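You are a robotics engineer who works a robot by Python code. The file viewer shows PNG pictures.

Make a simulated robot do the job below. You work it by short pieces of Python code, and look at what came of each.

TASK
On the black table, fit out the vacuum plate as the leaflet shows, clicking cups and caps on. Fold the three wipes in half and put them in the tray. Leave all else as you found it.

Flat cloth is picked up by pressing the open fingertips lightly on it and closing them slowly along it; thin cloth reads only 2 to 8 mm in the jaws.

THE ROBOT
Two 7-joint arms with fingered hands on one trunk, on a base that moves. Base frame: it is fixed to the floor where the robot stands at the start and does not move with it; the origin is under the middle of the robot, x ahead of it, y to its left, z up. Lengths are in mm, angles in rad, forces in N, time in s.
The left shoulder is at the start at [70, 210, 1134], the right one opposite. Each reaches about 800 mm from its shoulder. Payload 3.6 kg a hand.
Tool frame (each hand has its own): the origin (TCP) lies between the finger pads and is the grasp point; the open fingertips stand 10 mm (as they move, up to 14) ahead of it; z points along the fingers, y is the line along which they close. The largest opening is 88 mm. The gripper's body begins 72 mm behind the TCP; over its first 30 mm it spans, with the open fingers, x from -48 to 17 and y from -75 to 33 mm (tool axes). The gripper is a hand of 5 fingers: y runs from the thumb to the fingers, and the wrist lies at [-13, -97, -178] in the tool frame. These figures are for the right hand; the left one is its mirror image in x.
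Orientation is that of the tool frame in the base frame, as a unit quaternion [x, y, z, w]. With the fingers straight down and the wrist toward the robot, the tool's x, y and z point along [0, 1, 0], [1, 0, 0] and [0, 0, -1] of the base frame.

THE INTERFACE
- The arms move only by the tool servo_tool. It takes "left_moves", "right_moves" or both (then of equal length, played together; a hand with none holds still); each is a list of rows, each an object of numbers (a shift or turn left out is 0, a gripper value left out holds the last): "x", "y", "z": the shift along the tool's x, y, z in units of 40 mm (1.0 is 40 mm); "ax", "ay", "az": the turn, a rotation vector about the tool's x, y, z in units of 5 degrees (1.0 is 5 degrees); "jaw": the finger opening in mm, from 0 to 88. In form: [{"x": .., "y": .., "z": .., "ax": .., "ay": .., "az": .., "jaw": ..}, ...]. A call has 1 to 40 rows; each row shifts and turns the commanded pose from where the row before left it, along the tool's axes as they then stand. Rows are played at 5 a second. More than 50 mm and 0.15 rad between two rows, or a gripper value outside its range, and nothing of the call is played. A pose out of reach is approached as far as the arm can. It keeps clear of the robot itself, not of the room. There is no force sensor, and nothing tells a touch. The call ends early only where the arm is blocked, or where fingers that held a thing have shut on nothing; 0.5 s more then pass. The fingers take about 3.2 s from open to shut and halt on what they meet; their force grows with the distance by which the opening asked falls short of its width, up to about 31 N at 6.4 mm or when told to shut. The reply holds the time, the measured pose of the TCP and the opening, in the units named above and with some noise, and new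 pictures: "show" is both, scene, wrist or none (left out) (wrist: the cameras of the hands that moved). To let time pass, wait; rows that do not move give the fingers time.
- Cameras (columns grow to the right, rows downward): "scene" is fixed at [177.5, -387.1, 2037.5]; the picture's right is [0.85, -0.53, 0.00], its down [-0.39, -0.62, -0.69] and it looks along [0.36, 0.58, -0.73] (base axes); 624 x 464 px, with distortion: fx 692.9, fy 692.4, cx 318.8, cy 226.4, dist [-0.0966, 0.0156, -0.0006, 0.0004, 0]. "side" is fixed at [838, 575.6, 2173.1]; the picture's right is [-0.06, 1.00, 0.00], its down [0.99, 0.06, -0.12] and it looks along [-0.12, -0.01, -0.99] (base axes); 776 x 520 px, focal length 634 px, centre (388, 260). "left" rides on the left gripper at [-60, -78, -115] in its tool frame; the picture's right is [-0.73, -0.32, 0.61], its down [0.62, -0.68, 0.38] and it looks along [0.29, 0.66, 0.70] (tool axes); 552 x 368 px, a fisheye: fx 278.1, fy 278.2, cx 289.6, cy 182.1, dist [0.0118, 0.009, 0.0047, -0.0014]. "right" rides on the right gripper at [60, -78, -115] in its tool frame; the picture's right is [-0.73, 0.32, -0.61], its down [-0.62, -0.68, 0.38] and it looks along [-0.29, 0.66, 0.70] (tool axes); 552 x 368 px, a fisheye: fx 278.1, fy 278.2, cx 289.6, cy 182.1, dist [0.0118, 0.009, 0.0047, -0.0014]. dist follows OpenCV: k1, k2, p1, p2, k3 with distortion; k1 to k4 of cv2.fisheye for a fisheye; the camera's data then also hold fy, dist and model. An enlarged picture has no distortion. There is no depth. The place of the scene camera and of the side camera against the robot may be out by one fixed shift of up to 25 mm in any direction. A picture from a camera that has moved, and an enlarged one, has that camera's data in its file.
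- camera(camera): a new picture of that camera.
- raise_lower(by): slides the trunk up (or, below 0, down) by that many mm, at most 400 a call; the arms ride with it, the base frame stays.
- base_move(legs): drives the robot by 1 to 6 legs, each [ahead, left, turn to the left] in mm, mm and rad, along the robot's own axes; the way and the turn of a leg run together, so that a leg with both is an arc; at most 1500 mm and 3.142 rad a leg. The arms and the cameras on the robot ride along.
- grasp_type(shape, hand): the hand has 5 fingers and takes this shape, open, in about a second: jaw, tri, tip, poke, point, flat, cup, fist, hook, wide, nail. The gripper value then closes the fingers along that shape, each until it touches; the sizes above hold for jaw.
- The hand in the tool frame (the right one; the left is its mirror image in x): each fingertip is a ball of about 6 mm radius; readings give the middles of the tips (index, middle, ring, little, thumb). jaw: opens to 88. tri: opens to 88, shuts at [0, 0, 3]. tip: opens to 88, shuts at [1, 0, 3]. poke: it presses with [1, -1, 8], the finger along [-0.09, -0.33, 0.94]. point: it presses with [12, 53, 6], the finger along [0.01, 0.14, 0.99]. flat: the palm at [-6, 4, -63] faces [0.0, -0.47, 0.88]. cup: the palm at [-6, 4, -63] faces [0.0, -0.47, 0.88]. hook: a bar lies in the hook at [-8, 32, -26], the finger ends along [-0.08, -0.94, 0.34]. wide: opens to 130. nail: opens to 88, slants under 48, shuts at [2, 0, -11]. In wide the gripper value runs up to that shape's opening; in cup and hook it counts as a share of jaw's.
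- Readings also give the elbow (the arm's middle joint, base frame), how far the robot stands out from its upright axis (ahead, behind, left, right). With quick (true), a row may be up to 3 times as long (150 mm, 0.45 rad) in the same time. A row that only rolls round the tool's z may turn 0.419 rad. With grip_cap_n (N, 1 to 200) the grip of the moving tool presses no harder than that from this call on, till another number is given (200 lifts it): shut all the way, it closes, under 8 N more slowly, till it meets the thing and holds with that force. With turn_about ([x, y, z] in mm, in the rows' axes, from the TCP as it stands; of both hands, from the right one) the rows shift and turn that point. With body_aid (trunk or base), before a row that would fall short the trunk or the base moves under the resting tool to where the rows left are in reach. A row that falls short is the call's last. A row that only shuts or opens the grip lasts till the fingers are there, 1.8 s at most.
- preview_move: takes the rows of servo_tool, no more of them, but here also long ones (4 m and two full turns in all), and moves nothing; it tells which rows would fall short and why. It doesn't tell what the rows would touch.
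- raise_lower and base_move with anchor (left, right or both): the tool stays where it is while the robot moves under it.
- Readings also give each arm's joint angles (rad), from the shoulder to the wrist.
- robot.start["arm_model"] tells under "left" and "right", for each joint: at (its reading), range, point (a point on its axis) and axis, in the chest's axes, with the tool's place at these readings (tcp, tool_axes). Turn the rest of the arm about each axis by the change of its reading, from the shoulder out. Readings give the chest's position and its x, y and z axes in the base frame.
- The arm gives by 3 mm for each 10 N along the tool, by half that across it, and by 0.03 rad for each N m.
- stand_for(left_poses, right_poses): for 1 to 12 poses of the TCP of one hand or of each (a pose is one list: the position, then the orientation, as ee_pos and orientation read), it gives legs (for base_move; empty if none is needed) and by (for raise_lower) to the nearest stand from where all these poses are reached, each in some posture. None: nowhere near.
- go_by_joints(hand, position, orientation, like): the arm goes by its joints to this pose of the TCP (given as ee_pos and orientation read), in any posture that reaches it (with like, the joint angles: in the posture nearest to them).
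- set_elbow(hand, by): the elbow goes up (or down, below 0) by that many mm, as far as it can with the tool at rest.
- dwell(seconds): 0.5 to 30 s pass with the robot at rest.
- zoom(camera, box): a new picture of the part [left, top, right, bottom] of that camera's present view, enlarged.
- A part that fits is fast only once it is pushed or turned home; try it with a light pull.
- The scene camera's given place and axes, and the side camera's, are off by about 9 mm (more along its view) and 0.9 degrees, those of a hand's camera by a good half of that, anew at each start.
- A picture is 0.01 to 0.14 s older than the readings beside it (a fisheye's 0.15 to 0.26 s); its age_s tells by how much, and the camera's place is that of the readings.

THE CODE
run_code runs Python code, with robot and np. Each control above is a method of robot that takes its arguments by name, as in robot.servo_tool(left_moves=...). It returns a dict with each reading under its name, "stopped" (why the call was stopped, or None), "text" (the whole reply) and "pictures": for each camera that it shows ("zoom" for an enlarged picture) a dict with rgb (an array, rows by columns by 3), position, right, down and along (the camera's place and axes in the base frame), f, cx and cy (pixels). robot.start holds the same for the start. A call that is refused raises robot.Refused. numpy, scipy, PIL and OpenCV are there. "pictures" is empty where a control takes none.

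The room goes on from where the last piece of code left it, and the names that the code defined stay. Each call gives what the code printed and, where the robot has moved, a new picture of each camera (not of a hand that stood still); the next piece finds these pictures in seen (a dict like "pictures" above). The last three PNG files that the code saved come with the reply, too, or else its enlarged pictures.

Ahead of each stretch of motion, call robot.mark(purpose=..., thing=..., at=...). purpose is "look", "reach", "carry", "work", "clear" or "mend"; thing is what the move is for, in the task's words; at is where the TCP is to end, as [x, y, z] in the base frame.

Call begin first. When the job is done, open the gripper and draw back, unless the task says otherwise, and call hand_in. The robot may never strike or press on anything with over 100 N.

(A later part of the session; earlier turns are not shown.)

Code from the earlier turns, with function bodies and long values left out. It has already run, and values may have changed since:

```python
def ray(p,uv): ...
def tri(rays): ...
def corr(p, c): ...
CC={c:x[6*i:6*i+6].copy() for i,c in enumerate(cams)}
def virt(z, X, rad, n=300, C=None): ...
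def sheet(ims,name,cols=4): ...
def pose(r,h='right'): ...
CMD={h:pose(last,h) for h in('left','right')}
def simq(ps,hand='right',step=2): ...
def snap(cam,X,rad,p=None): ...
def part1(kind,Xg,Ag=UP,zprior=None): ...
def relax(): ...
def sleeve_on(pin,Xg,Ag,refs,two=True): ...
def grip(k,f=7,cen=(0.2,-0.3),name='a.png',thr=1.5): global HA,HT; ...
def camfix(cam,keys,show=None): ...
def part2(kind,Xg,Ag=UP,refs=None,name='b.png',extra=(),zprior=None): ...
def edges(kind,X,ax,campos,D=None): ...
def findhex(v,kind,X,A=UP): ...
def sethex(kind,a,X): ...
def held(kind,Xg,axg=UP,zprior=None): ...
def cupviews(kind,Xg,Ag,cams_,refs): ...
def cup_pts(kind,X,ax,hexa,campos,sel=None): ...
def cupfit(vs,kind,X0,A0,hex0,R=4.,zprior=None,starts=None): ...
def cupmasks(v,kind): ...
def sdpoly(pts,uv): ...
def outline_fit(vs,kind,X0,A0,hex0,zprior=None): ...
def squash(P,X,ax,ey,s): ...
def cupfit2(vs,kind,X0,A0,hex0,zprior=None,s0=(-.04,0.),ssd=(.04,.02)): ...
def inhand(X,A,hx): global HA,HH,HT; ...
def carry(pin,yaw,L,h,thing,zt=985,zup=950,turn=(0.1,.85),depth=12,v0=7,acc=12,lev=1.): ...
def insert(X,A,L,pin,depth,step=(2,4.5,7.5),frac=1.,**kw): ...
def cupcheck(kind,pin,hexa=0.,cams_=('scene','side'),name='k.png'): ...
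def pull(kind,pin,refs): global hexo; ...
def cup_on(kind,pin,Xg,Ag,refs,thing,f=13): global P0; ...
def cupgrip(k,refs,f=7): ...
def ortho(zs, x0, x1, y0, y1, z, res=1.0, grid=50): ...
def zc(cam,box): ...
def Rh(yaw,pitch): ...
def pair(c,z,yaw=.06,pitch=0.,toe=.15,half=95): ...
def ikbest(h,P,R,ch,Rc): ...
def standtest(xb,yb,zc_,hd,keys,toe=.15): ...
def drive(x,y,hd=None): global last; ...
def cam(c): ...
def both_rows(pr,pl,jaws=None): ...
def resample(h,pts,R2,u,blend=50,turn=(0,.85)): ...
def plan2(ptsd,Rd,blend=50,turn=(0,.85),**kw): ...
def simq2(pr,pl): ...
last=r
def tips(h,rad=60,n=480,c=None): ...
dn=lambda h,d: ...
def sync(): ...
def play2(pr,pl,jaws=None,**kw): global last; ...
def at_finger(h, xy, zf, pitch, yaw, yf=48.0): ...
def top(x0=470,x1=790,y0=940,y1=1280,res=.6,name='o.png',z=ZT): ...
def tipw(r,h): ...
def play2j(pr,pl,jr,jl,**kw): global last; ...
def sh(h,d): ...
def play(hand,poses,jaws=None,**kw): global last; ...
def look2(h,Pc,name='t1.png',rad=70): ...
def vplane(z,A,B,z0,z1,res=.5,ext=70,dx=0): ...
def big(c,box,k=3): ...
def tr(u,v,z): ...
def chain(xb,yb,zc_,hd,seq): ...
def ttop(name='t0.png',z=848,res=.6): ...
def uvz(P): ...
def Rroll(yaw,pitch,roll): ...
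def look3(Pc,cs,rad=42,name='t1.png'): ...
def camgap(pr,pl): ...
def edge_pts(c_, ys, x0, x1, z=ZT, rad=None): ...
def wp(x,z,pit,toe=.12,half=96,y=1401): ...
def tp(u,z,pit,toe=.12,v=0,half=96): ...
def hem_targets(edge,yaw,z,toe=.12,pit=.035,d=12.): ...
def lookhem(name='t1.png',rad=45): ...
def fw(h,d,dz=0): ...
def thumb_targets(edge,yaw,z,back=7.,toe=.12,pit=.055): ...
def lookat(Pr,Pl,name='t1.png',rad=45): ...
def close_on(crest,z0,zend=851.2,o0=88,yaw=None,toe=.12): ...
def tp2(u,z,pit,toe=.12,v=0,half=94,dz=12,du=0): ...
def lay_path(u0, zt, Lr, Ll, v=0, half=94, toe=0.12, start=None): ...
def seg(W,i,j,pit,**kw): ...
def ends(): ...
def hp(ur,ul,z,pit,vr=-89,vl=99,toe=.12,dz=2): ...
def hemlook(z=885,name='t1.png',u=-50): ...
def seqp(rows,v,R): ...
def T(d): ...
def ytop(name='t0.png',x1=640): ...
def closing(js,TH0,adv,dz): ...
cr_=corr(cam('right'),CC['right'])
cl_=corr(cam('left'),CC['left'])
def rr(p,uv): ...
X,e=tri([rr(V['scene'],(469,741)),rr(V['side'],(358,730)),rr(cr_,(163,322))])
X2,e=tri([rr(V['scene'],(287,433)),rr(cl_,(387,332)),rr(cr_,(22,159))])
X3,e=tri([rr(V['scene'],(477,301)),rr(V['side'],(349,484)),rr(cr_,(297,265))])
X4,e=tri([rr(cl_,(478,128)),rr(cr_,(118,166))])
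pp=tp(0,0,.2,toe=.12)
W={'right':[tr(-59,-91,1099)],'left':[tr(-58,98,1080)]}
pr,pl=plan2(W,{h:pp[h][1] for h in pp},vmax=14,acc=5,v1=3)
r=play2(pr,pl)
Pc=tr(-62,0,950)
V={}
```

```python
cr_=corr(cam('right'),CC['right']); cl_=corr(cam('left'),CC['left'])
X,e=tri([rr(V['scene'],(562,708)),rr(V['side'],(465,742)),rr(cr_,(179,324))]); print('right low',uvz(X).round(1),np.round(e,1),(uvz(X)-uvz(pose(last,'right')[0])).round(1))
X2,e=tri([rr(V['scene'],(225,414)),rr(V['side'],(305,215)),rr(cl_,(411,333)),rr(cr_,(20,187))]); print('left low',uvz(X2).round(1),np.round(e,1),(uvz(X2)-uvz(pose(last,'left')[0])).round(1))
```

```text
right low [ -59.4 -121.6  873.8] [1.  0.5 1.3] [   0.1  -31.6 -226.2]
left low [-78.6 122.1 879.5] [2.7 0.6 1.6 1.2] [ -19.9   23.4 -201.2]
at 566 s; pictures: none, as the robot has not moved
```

```python
pp=tp(0,0,.12,toe=.12)
W={'right':[tr(-62,-91,1085),tr(-54,-91,1073),tr(68,-91,958)],'left':[tr(-54,97,1061),tr(-47,97,1049),tr(65,97,937)]}
pr,pl=plan2(W,{h:pp[h][1] for h in pp},blend=8,vmax=17,acc=4,v0=6,v1=4)
print(len(pr)); simq2(pr,pl)
for a,b in zip(pr,pl): print(uvz(a[0]).round(),uvz(b[0]).round(),round(np.linalg.norm(a[0]-b[0])))
robot.mark(purpose='work',thing='yellow wipe',at=[float(x) for x in W['right'][-1]])
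r=play2(pr,pl)
ttop('t0.png',z=858)
Pc=tr(0,0,880); V={}
for c_ in('scene','side'):
    z=snap(c_,Pc,170); V[c_]=virt(z,Pc,160,800) if z is not None else None
sheet([v['rgb'] for v in V.values() if v is not None],'t1.png',2)
```

```text
15
every row is in reach
worst miss 0.0 least margin 0.47 least wrist bend 0.63 end [ 1.63  0.56 -1.92  1.1  -1.81  0.63 -2.51]
worst miss 0.0 least margin 0.35 least wrist bend 0.75 end [ 1.58 -0.03 -1.99  0.78  1.22 -0.75  1.02]
[ -60.  -91. 1093.] [ -57.   98. 1075.] 190
[ -60.  -91. 1084.] [ -55.   97. 1066.] 189
[ -53.  -91. 1073.] [ -50.   97. 1054.] 189
[ -42.  -91. 1062.] [ -40.   97. 1042.] 189
[ -30.  -91. 1051.] [ -28.   97. 1030.] 189
[ -18.  -91. 1039.] [ -17.   97. 1019.] 189
[  -7.  -91. 1028.] [  -6.   97. 1008.] 189
[   5.  -91. 1017.] [  5.  97. 997.] 189
[  17.  -91. 1006.] [ 16.  97. 986.] 189
[ 29. -91. 995.] [ 27.  97. 975.] 189
[ 40. -91. 984.] [ 39.  97. 963.] 189
[ 51. -91. 974.] [ 49.  97. 953.] 189
[ 60. -91. 966.] [ 57.  97. 945.] 189
[ 65. -91. 961.] [ 62.  97. 940.] 189
[ 68. -91. 958.] [ 65.  97. 937.] 189
t=569.3 right at [1028.6  993.6  958.8] off [-0.2  1.1  0.8] turn off deg [ 0.08 -0.21 -0.06] grip 4.8 stopped None
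t=569.3 left at [1011.3 1179.9  937.8] off [-0.05  0.19  0.8 ] turn off deg [ 0.07 -0.18 -0.05] grip 7.0 stopped None
at 569 s; pictures: scene, right, left, side, t0.png, t1.png
```

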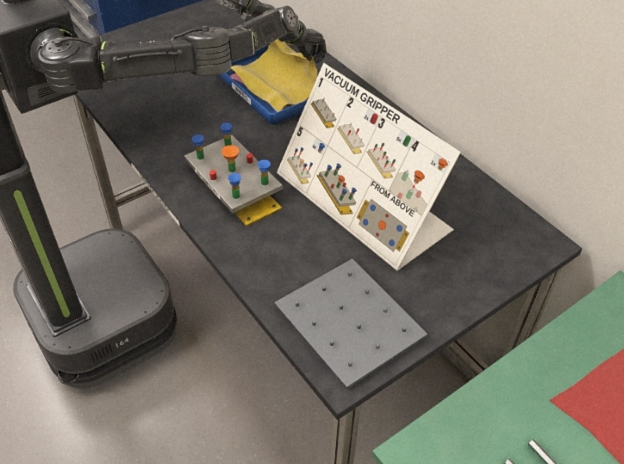

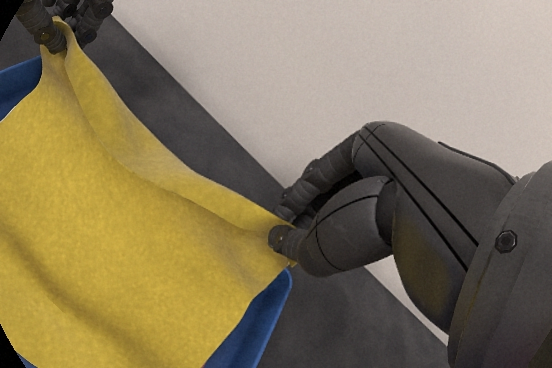

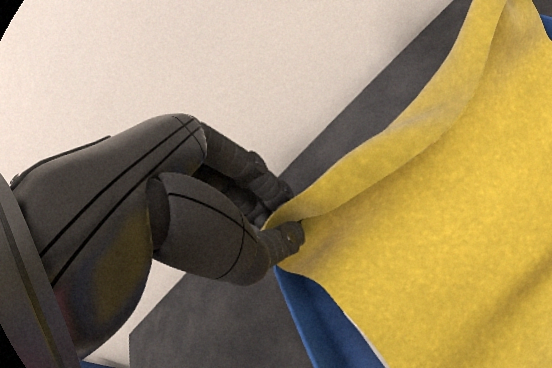

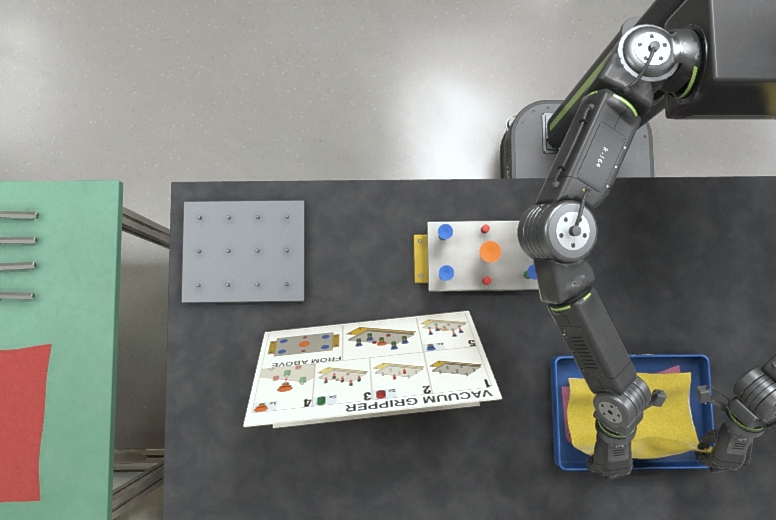

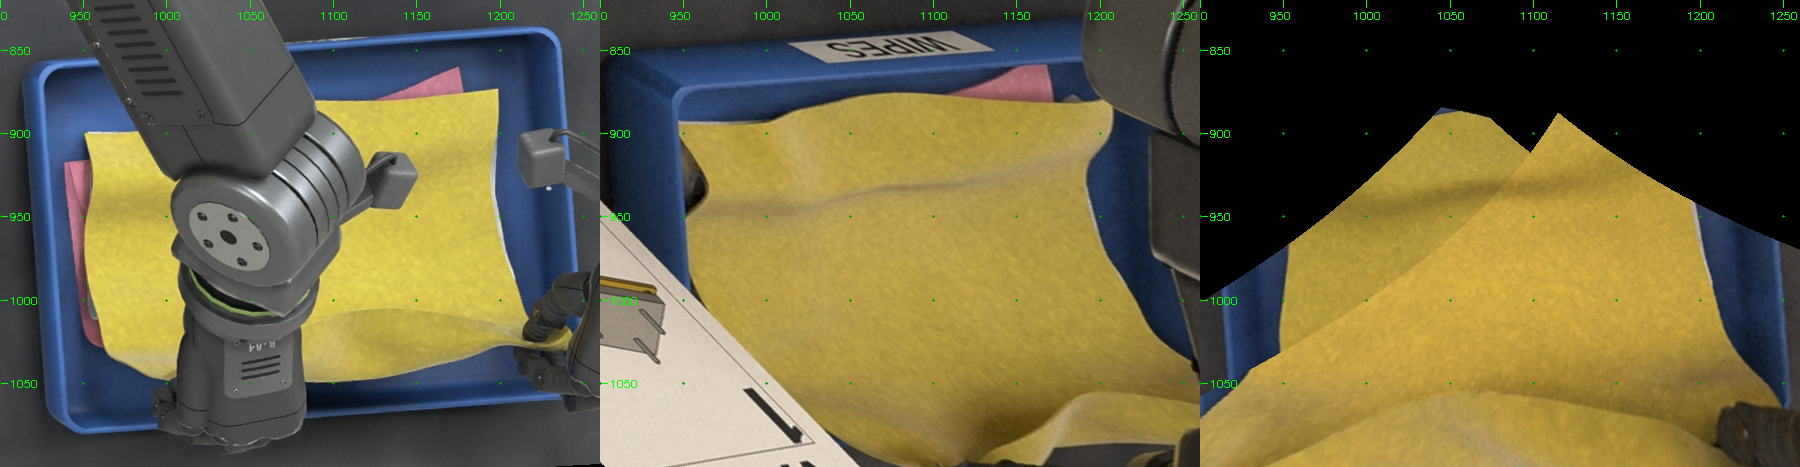

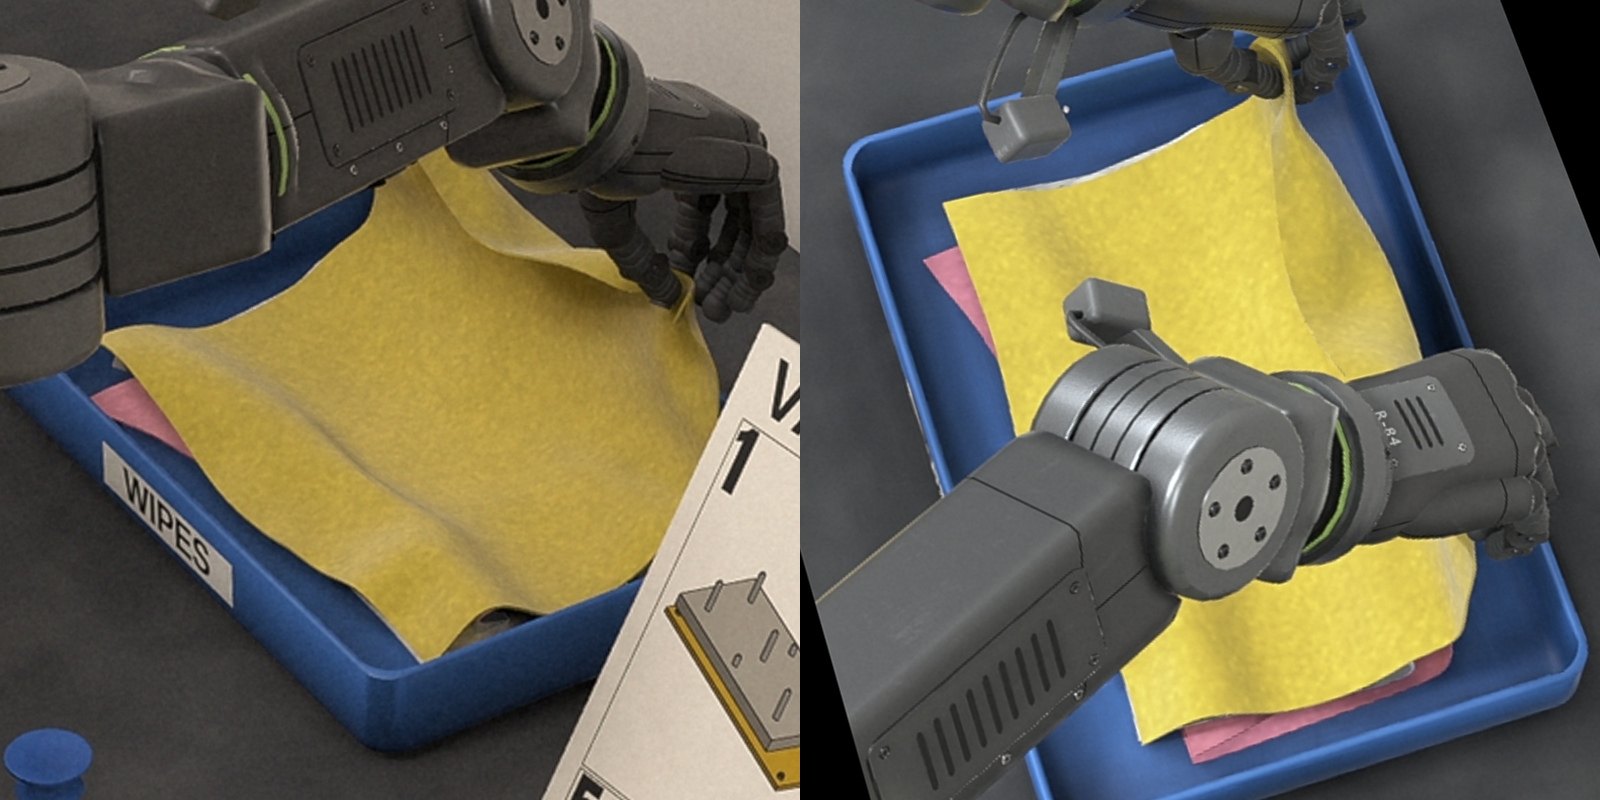

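```python
pp=tp(0,0,-.05,toe=.12); H0=865
W={'right':[tr(43,-95,H0+93),tr(-20,-96,H0+30),tr(-27,-96,H0+18)],'left':[tr(41,96,H0+72),tr(0,96,H0+31),tr(-7,96,H0+20)]}
pr,pl=plan2(W,{h:pp[h][1] for h in pp},blend=14,vmax=16,acc=6)
print(len(pr)); simq2(pr,pl)
for a,b in zip(pr,pl): print((uvz(a[0])-[0,0,H0]).round(),(uvz(b[0])-[0,0,H0]).round(),round(np.linalg.norm(a[0]-b[0])))
robot.mark(purpose='work',thing='yellow wipe',at=[float(x) for x in W['right'][-1]])
r=play2(pr,pl)
def look_end():
    ttop('t0.png',z=864)
    ims=[]
    for Pc,c_,rad in ((tr(-30,-40,875),'scene',80),(tr(-30,55,875),'right',65),(tr(-30,-15,875),'left',65)):
        zz=snap(c_,Pc,rad*1.1); ims.append(virt(zz,Pc,rad,620)['rgb'] if zz is not None else np.zeros((620,620,3),np.uint8))
    sheet(ims,'t1.png',3)
    ims=[]
    for Pc,c_ in ((tr(-15,-112,868),'scene'),(tr(-10,110,868),'left'),(tr(-10,110,868),'side')):
        z=snap(c_,Pc,85); ims.append(virt(z,Pc,78,620)['rgb'])
    sheet(ims,'t2.png',3)
look_end()
```

```text
10
every row is in reach
worst miss 0.0 least margin 0.55 least wrist bend 0.66 end [ 1.6   0.72 -2.    1.45 -1.99  0.71 -2.26]
worst miss 0.0 least margin 0.42 least wrist bend 0.81 end [ 1.54  0.08 -1.95  1.07  1.15 -0.89  1.16]
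[ 62. -92.  93.] [61. 97. 72.] 190
[ 50. -94.  92.] [52. 96. 72.] 191
[ 36. -95.  86.] [41. 96. 69.] 192
[ 25. -95.  75.] [31. 96. 62.] 192
[ 14. -95.  64.] [23. 96. 54.] 192
[  3. -96.  53.] [15. 96. 46.] 192
[ -9. -96.  41.] [ 7. 96. 37.] 192
[-19. -96.  30.] [-1. 96. 29.] 193
[-25. -96.  22.] [-5. 96. 23.] 193
[-27. -96.  18.] [-7. 96. 20.] 193
t=571.8 right at [934.  980.7 883.5] off [-0.46  0.49  0.5 ] turn off deg [ 0.05 -0.17 -0.16] grip 4.8 stopped None
t=571.8 left at [ 939.4 1173.3  885.3] off [-0.24  0.12  0.3 ] turn off deg [-0.23 -0.11  0.04] grip 7.0 stopped None
at 572 s; pictures: scene, right, left, side, t0.png, t1.png, t2.png
```

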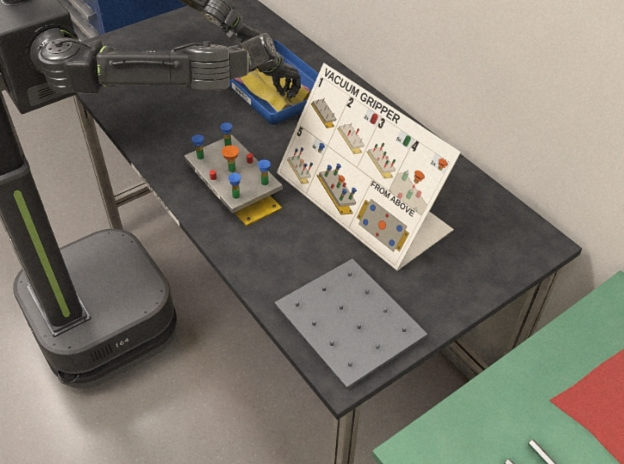

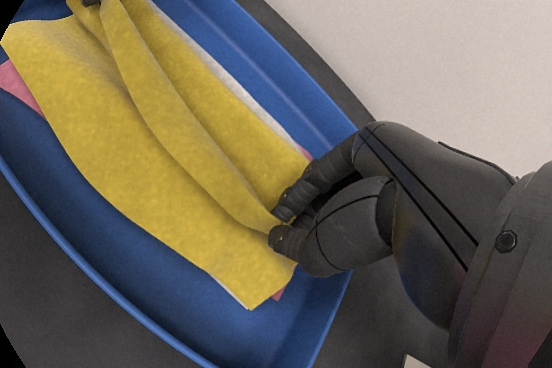

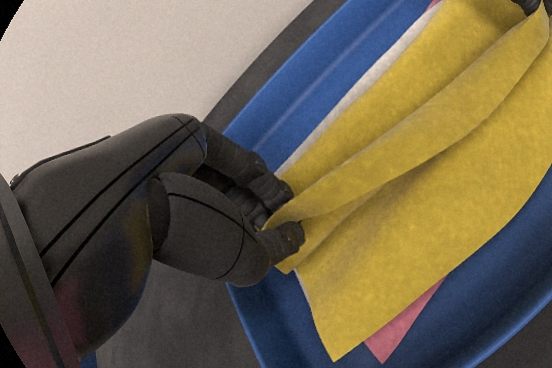

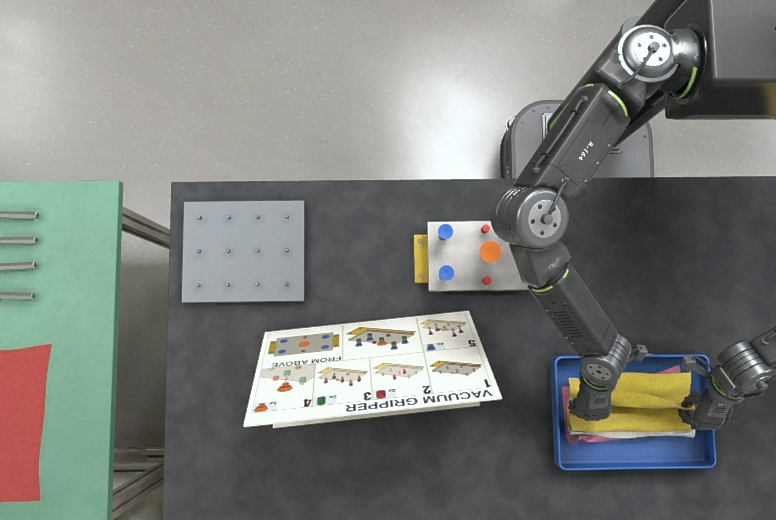

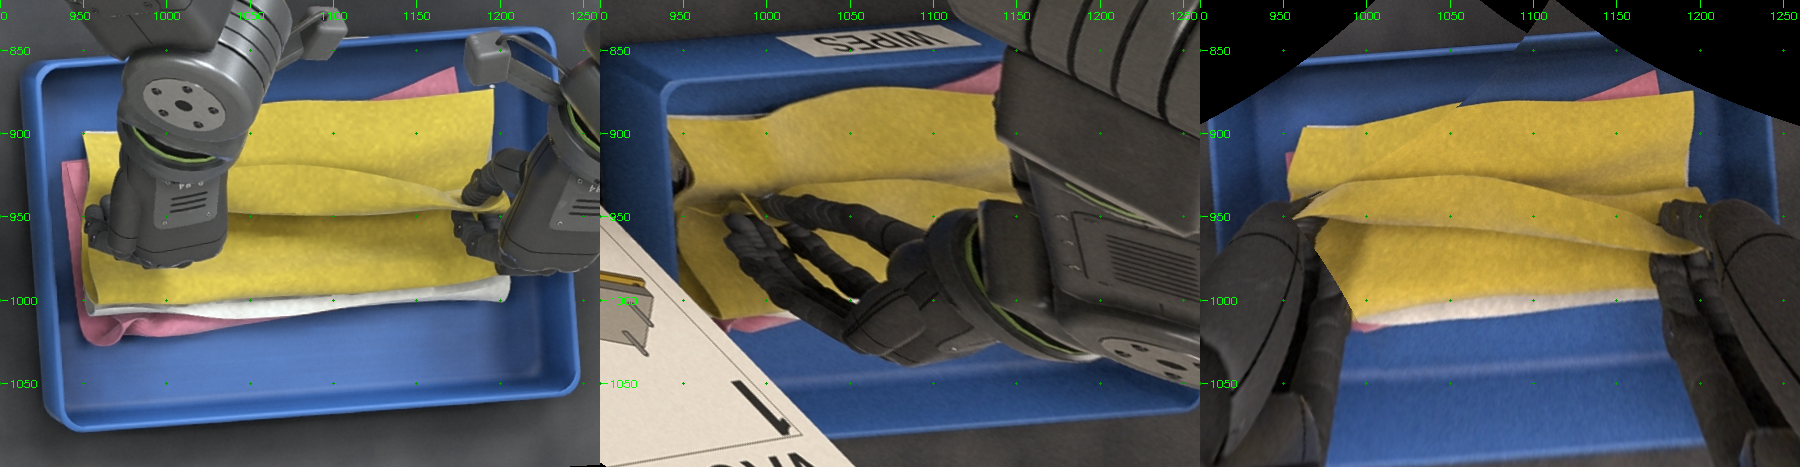

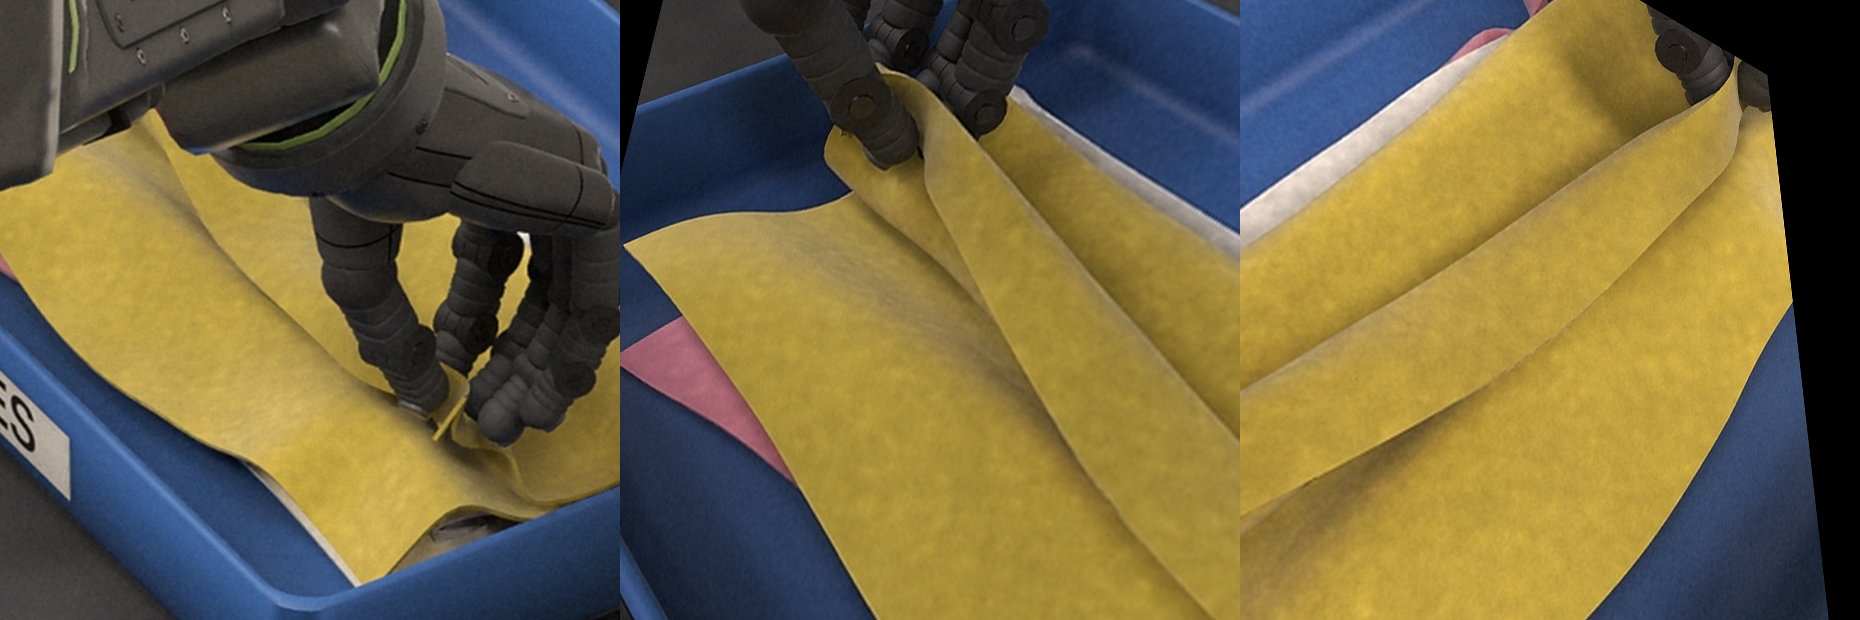

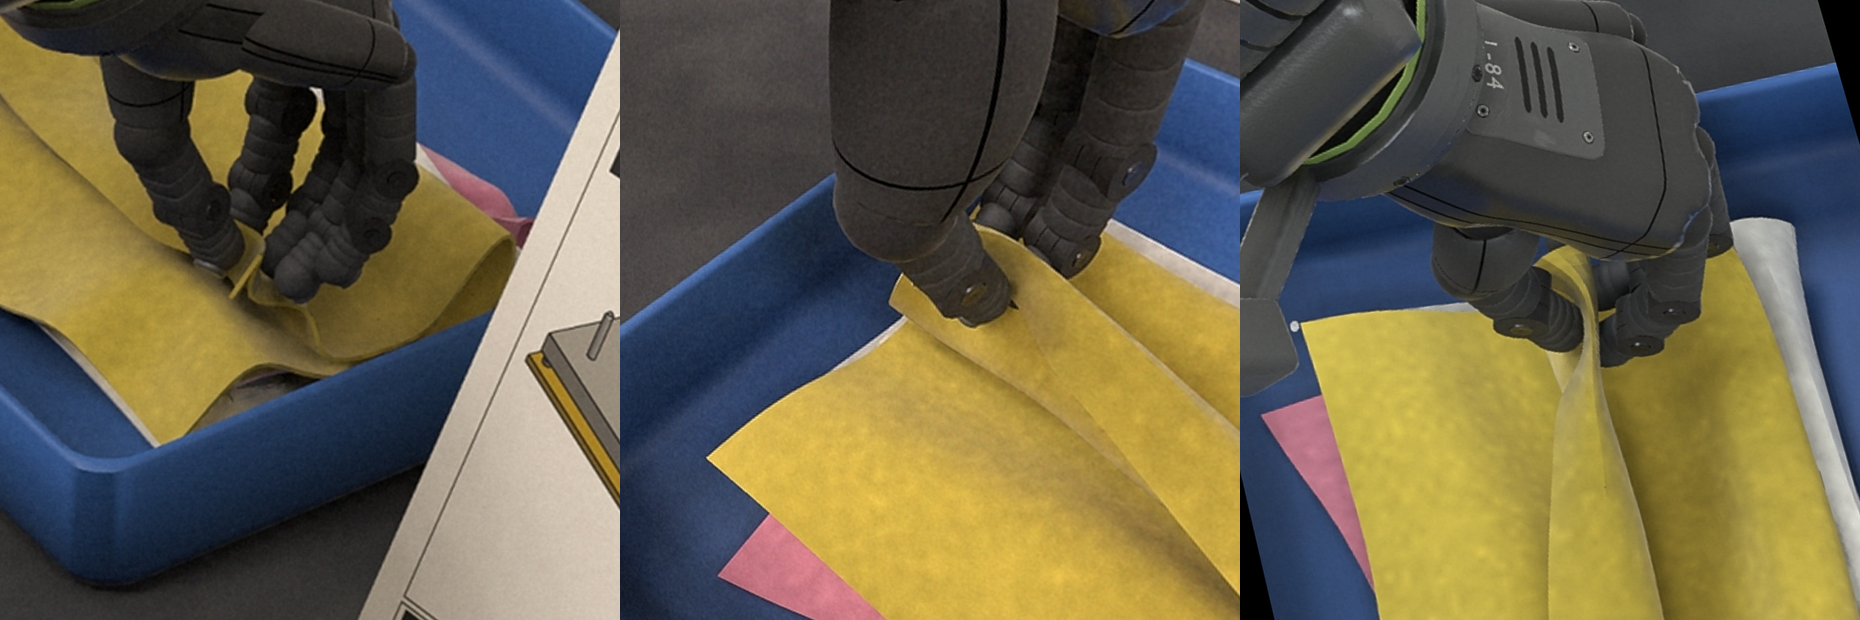

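```python
W={'right':[tr(-45,-97,885)],'left':[tr(-30,96,888)]}
pr,pl=plan2(W,{h:CMD[h][1] for h in CMD},vmax=8,acc=4)
simq2(pr,pl)
robot.mark(purpose='work',thing='yellow wipe',at=[float(x) for x in W['right'][-1]])
r=play2(pr,pl)
look_end()
```

```text
every row is in reach
worst miss 0.0 least margin 0.53 least wrist bend 0.7 end [ 1.64  0.77 -2.04  1.55 -2.03  0.72 -2.19]
worst miss 0.0 least margin 0.48 least wrist bend 0.89 end [ 1.58  0.12 -1.98  1.22  1.11 -0.92  1.28]
t=573.3 right at [916.  978.7 886. ] off [-0.59  0.87  1.  ] turn off deg [ 0.05 -0.17 -0.16] grip 4.8 stopped None
t=573.3 left at [ 916.3 1171.3  888.3] off [-0.4  -0.11  0.3 ] turn off deg [-0.23 -0.11  0.04] grip 7.0 stopped None
at 573 s; pictures: scene, right, left, side, t0.png, t1.png, t2.png
```

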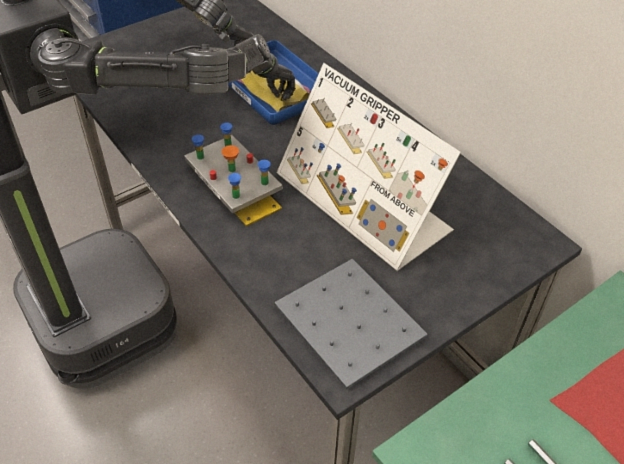

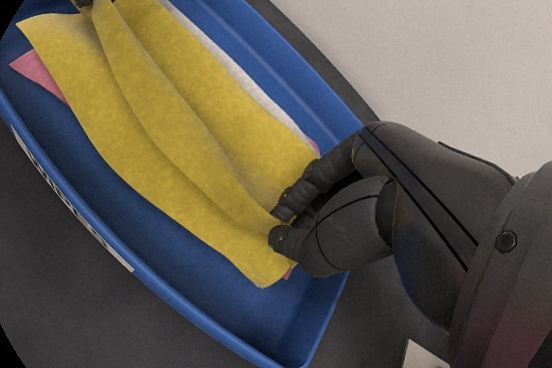

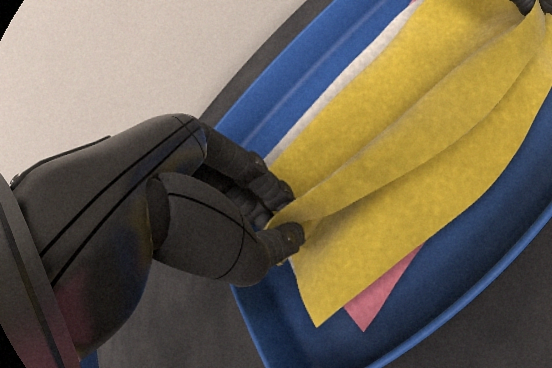

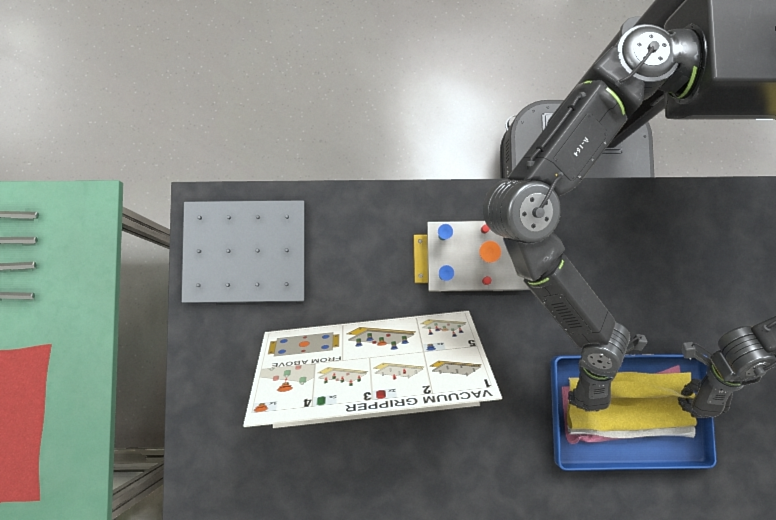

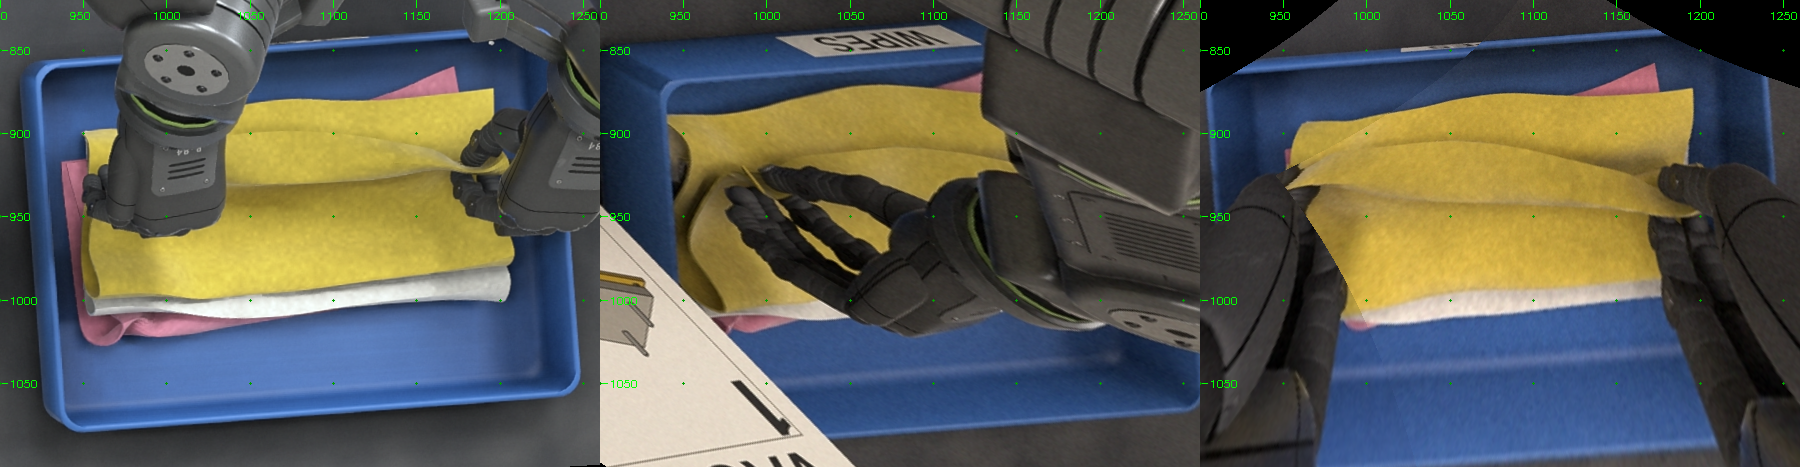

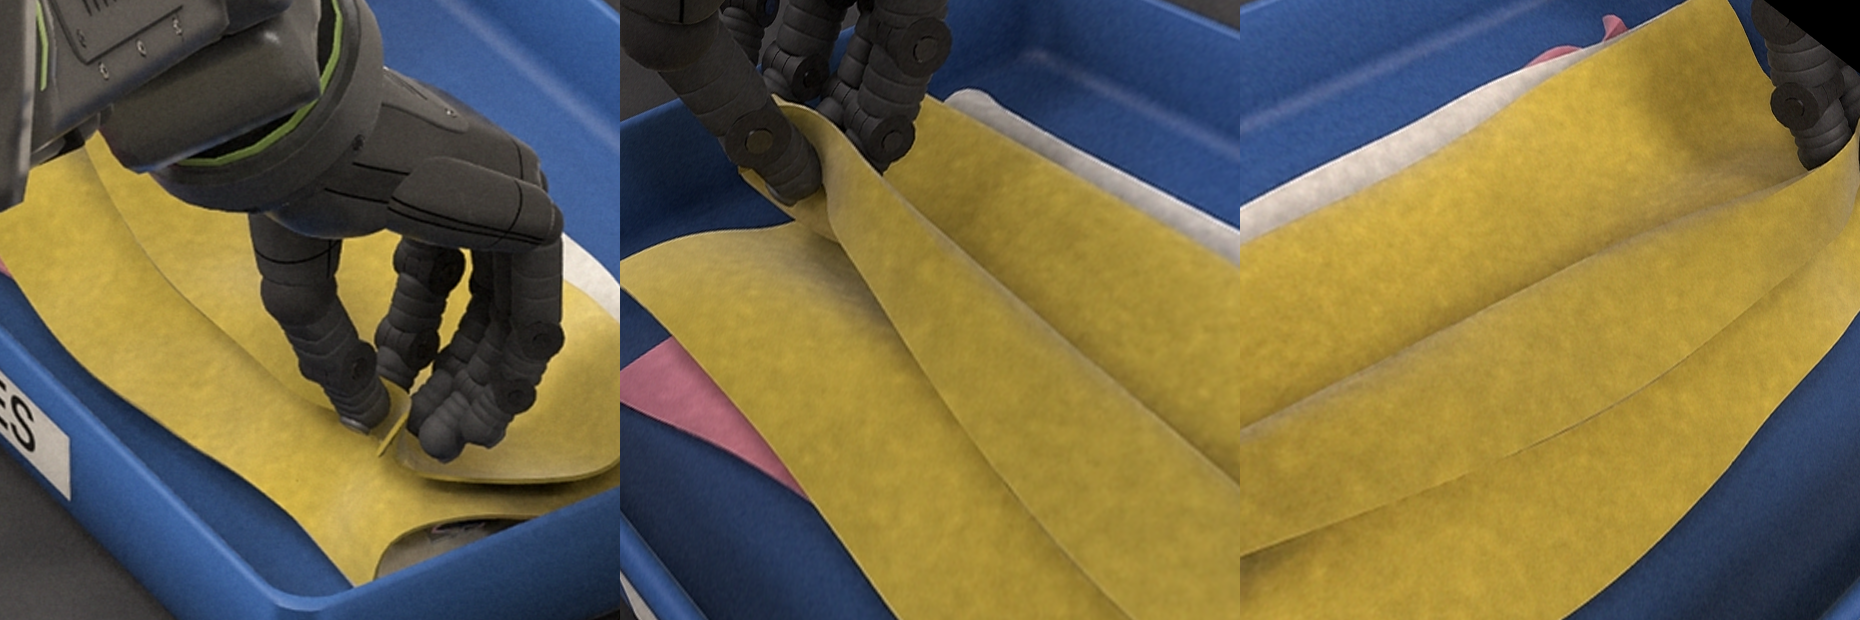

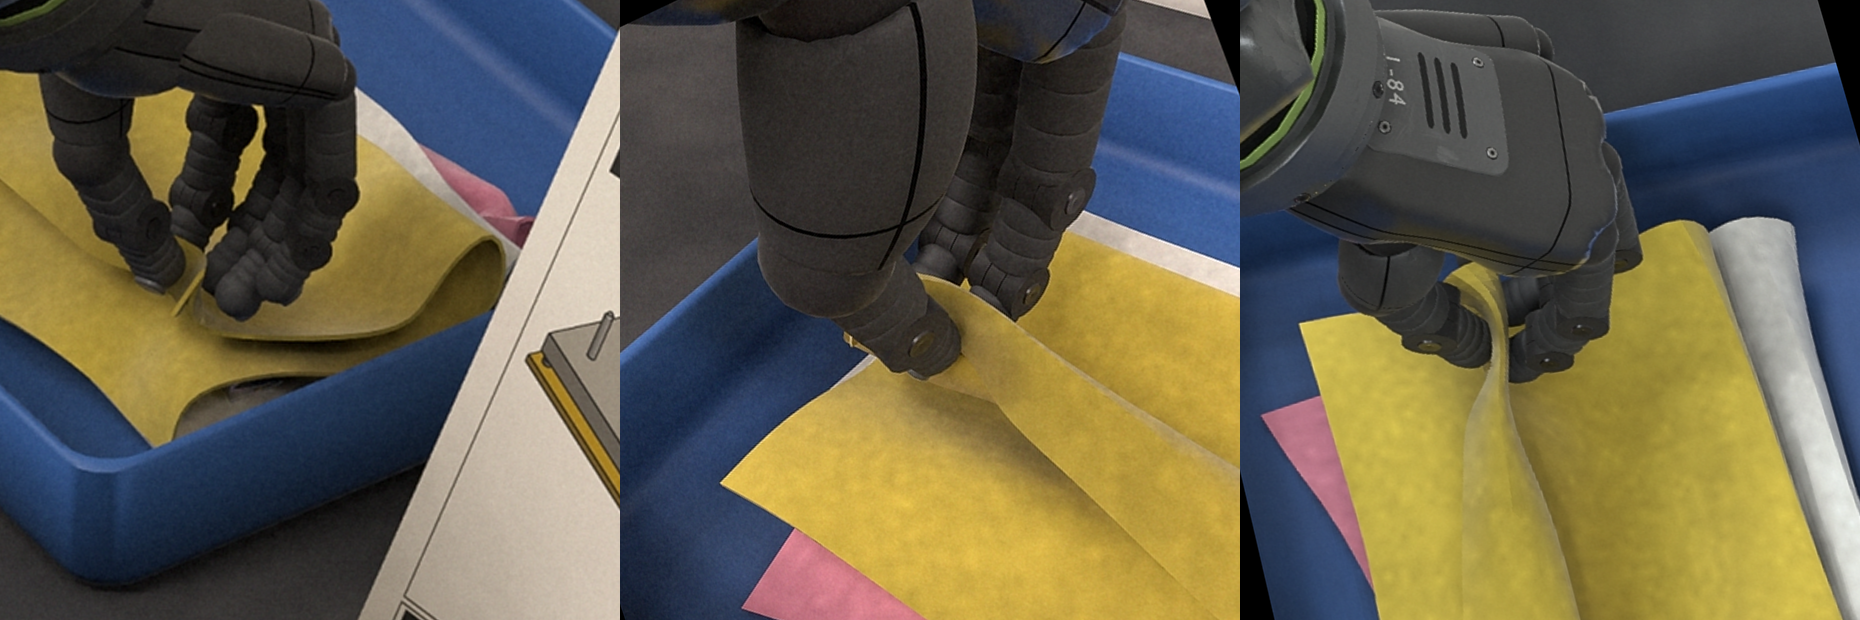

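```python
Rr,Rl=CMD['right'][1],CMD['left'][1]
rr_=[(-45.5,885.5),(-48,886.5),(-51,887.5),(-54,889),(-57,891),(-61,893),(-65,896),(-68,902),(-69,911),(-68,922),(-66,934),(-64,943),(-63,947)]
ll_=[(-31,888),(-34,888),(-37,889),(-40,890),(-44,892),(-51,895),(-59,899),(-66,904),(-71,912),(-72,922),(-70,934),(-68,943),(-67,947)]
js=[14,18,22,26,26,26,26,26,26,26,26,26,26]
pr=[(tr(u,-97,z),Rr) for u,z in rr_]; pl=[(tr(u,96,z),Rl) for u,z in ll_]
simq2(pr,pl)
robot.mark(purpose='clear',thing='yellow wipe',at=[float(x) for x in pr[-1][0]])
r=play2(pr,pl,js)
look_end()
```

```text
every row is in reach
worst miss 0.0 least margin 0.53 least wrist bend 0.72 end [ 1.77  0.85 -2.01  1.7  -1.96  0.84 -2.22]
worst miss 0.0 least margin 0.36 least wrist bend 0.92 end [ 1.71  0.21 -1.94  1.48  1.13 -1.05  1.37]
t=576.2 right at [897.4 977.3 947.6] off [-1.25  0.86  0.6 ] turn off deg [ 0.05 -0.17 -0.09] grip 26.8 stopped None
t=576.2 left at [ 878.8 1168.7  946.9] off [-1.01  0.14 -0.1 ] turn off deg [-0.23 -0.11  0.04] grip 24.0 stopped None
at 576 s; pictures: scene, right, left, side, t0.png, t1.png, t2.png
```

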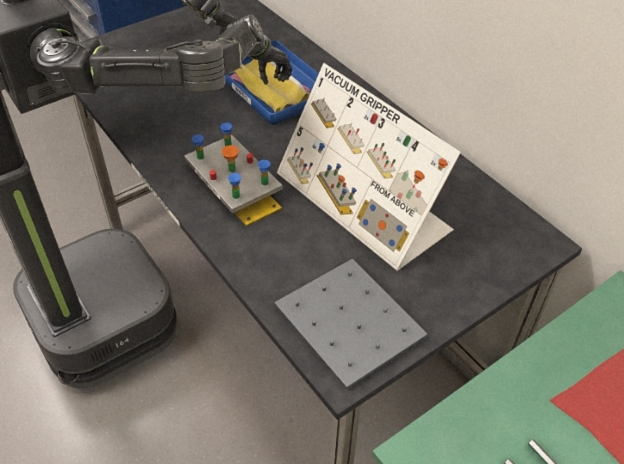

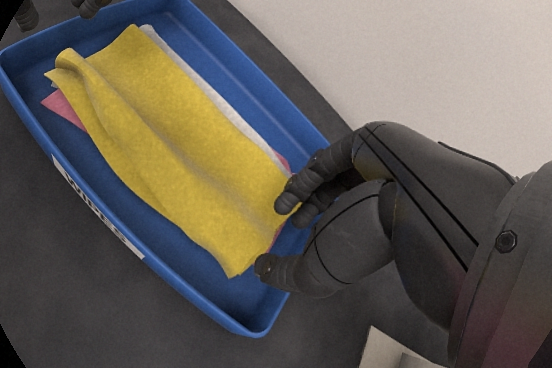

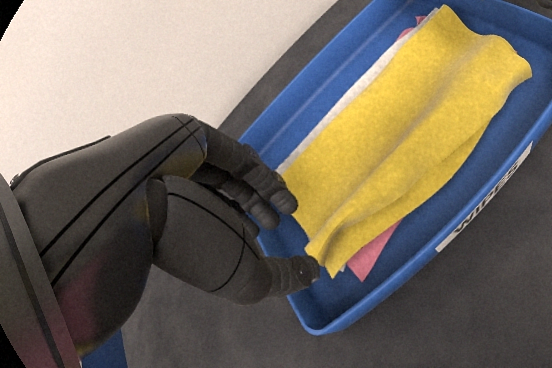

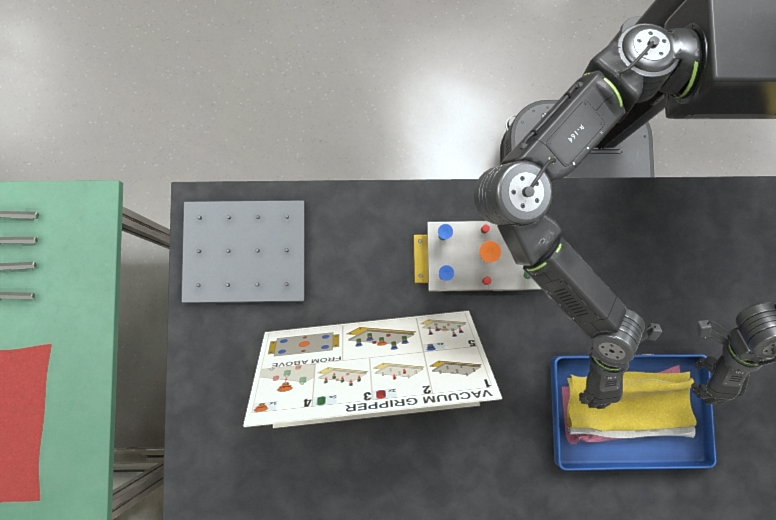

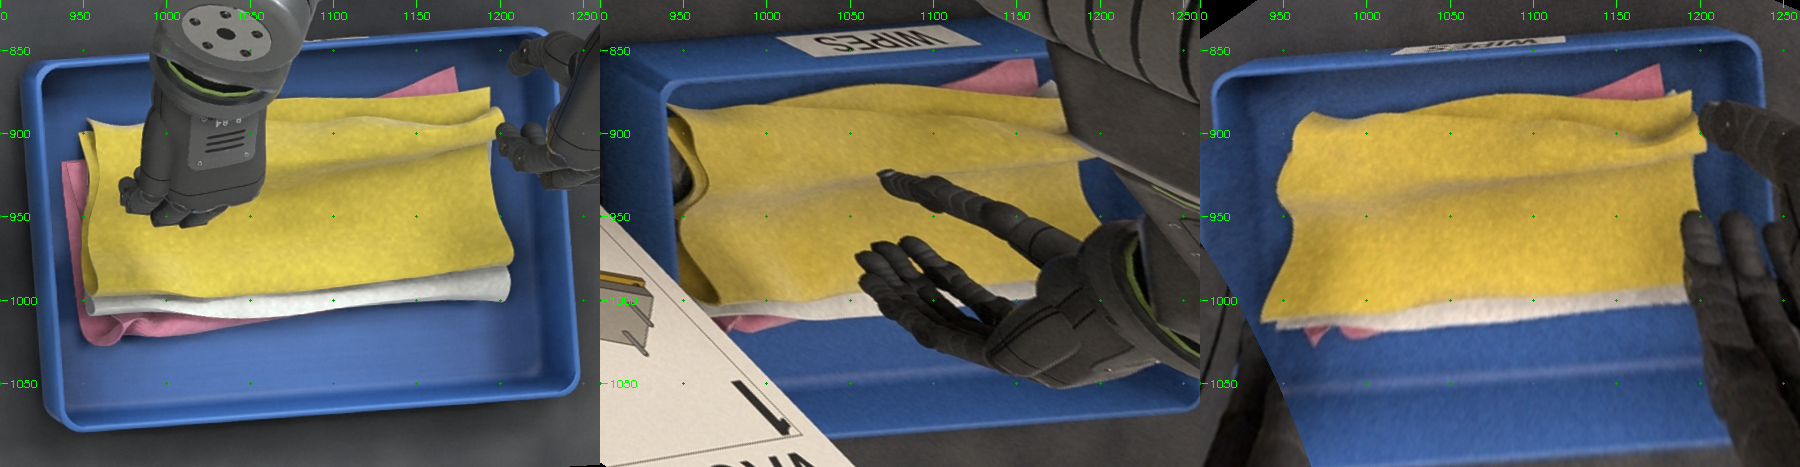

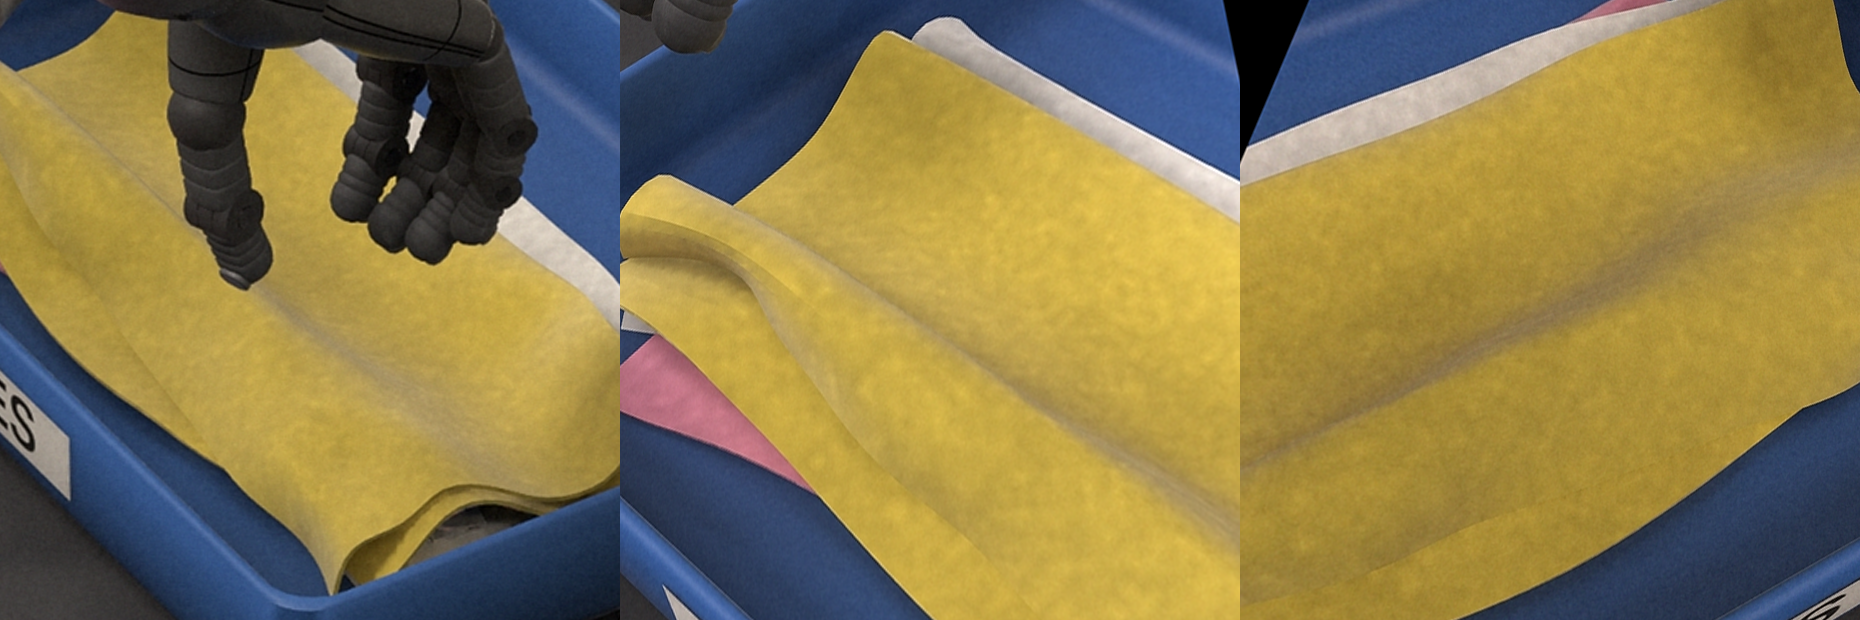

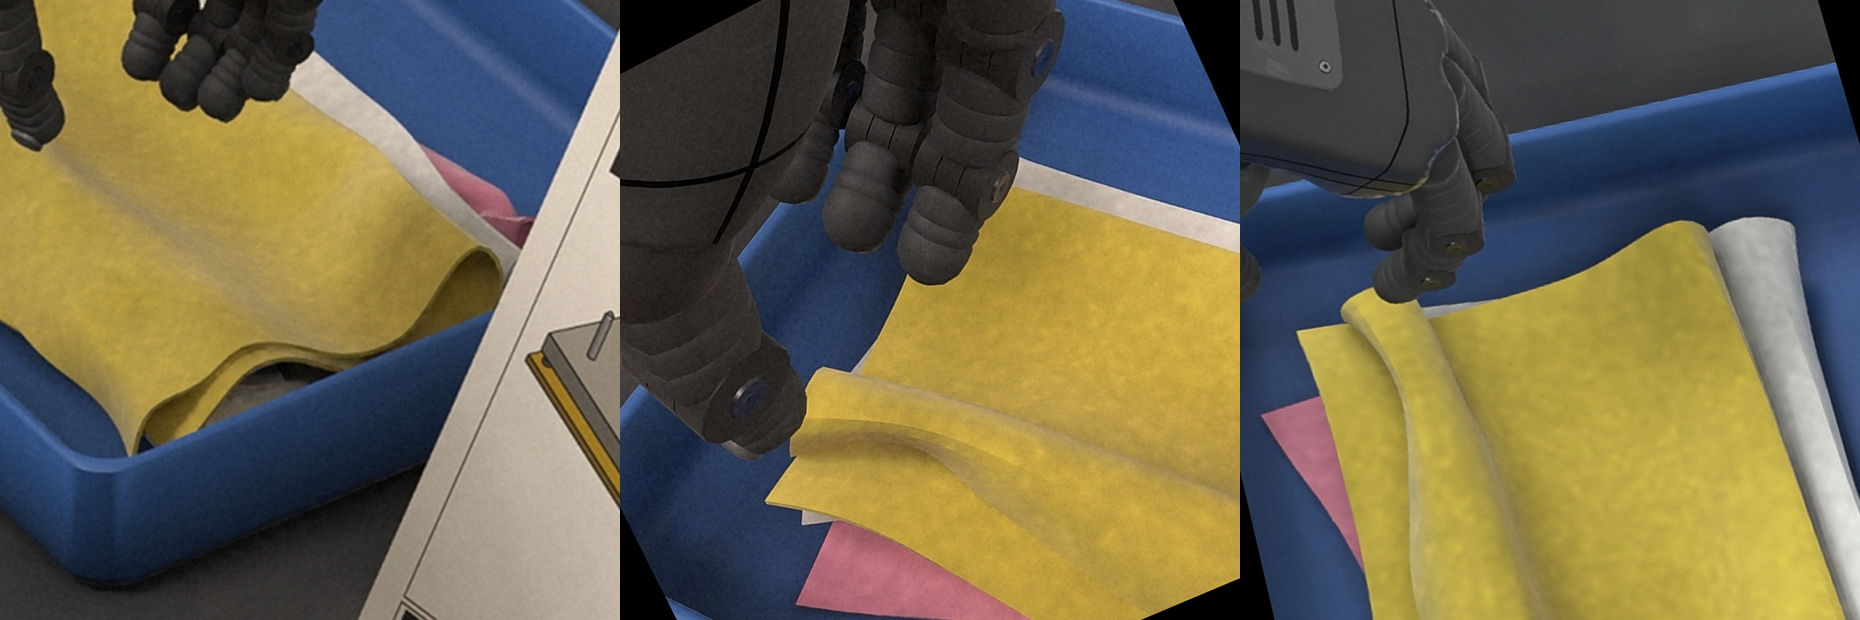

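```python
Pc=tr(-55,112,875); V={}
for c_ in('right','left','side'):
    z=snap(c_,Pc,46); V[c_]=virt(z,Pc,40,560) if z is not None else None
Pc2=tr(-10,-118,868); V2={}
for c_ in('scene','left','side'):
    z=snap(c_,Pc2,85); V2[c_]=virt(z,Pc2,75,560) if z is not None else None
blank=np.zeros((560,560,3),np.uint8)
sheet([v['rgb'] if v is not None else blank for v in list(V.values())+list(V2.values())],'t1.png',3)
```

```text
at 576 s; pictures: t1.png
```

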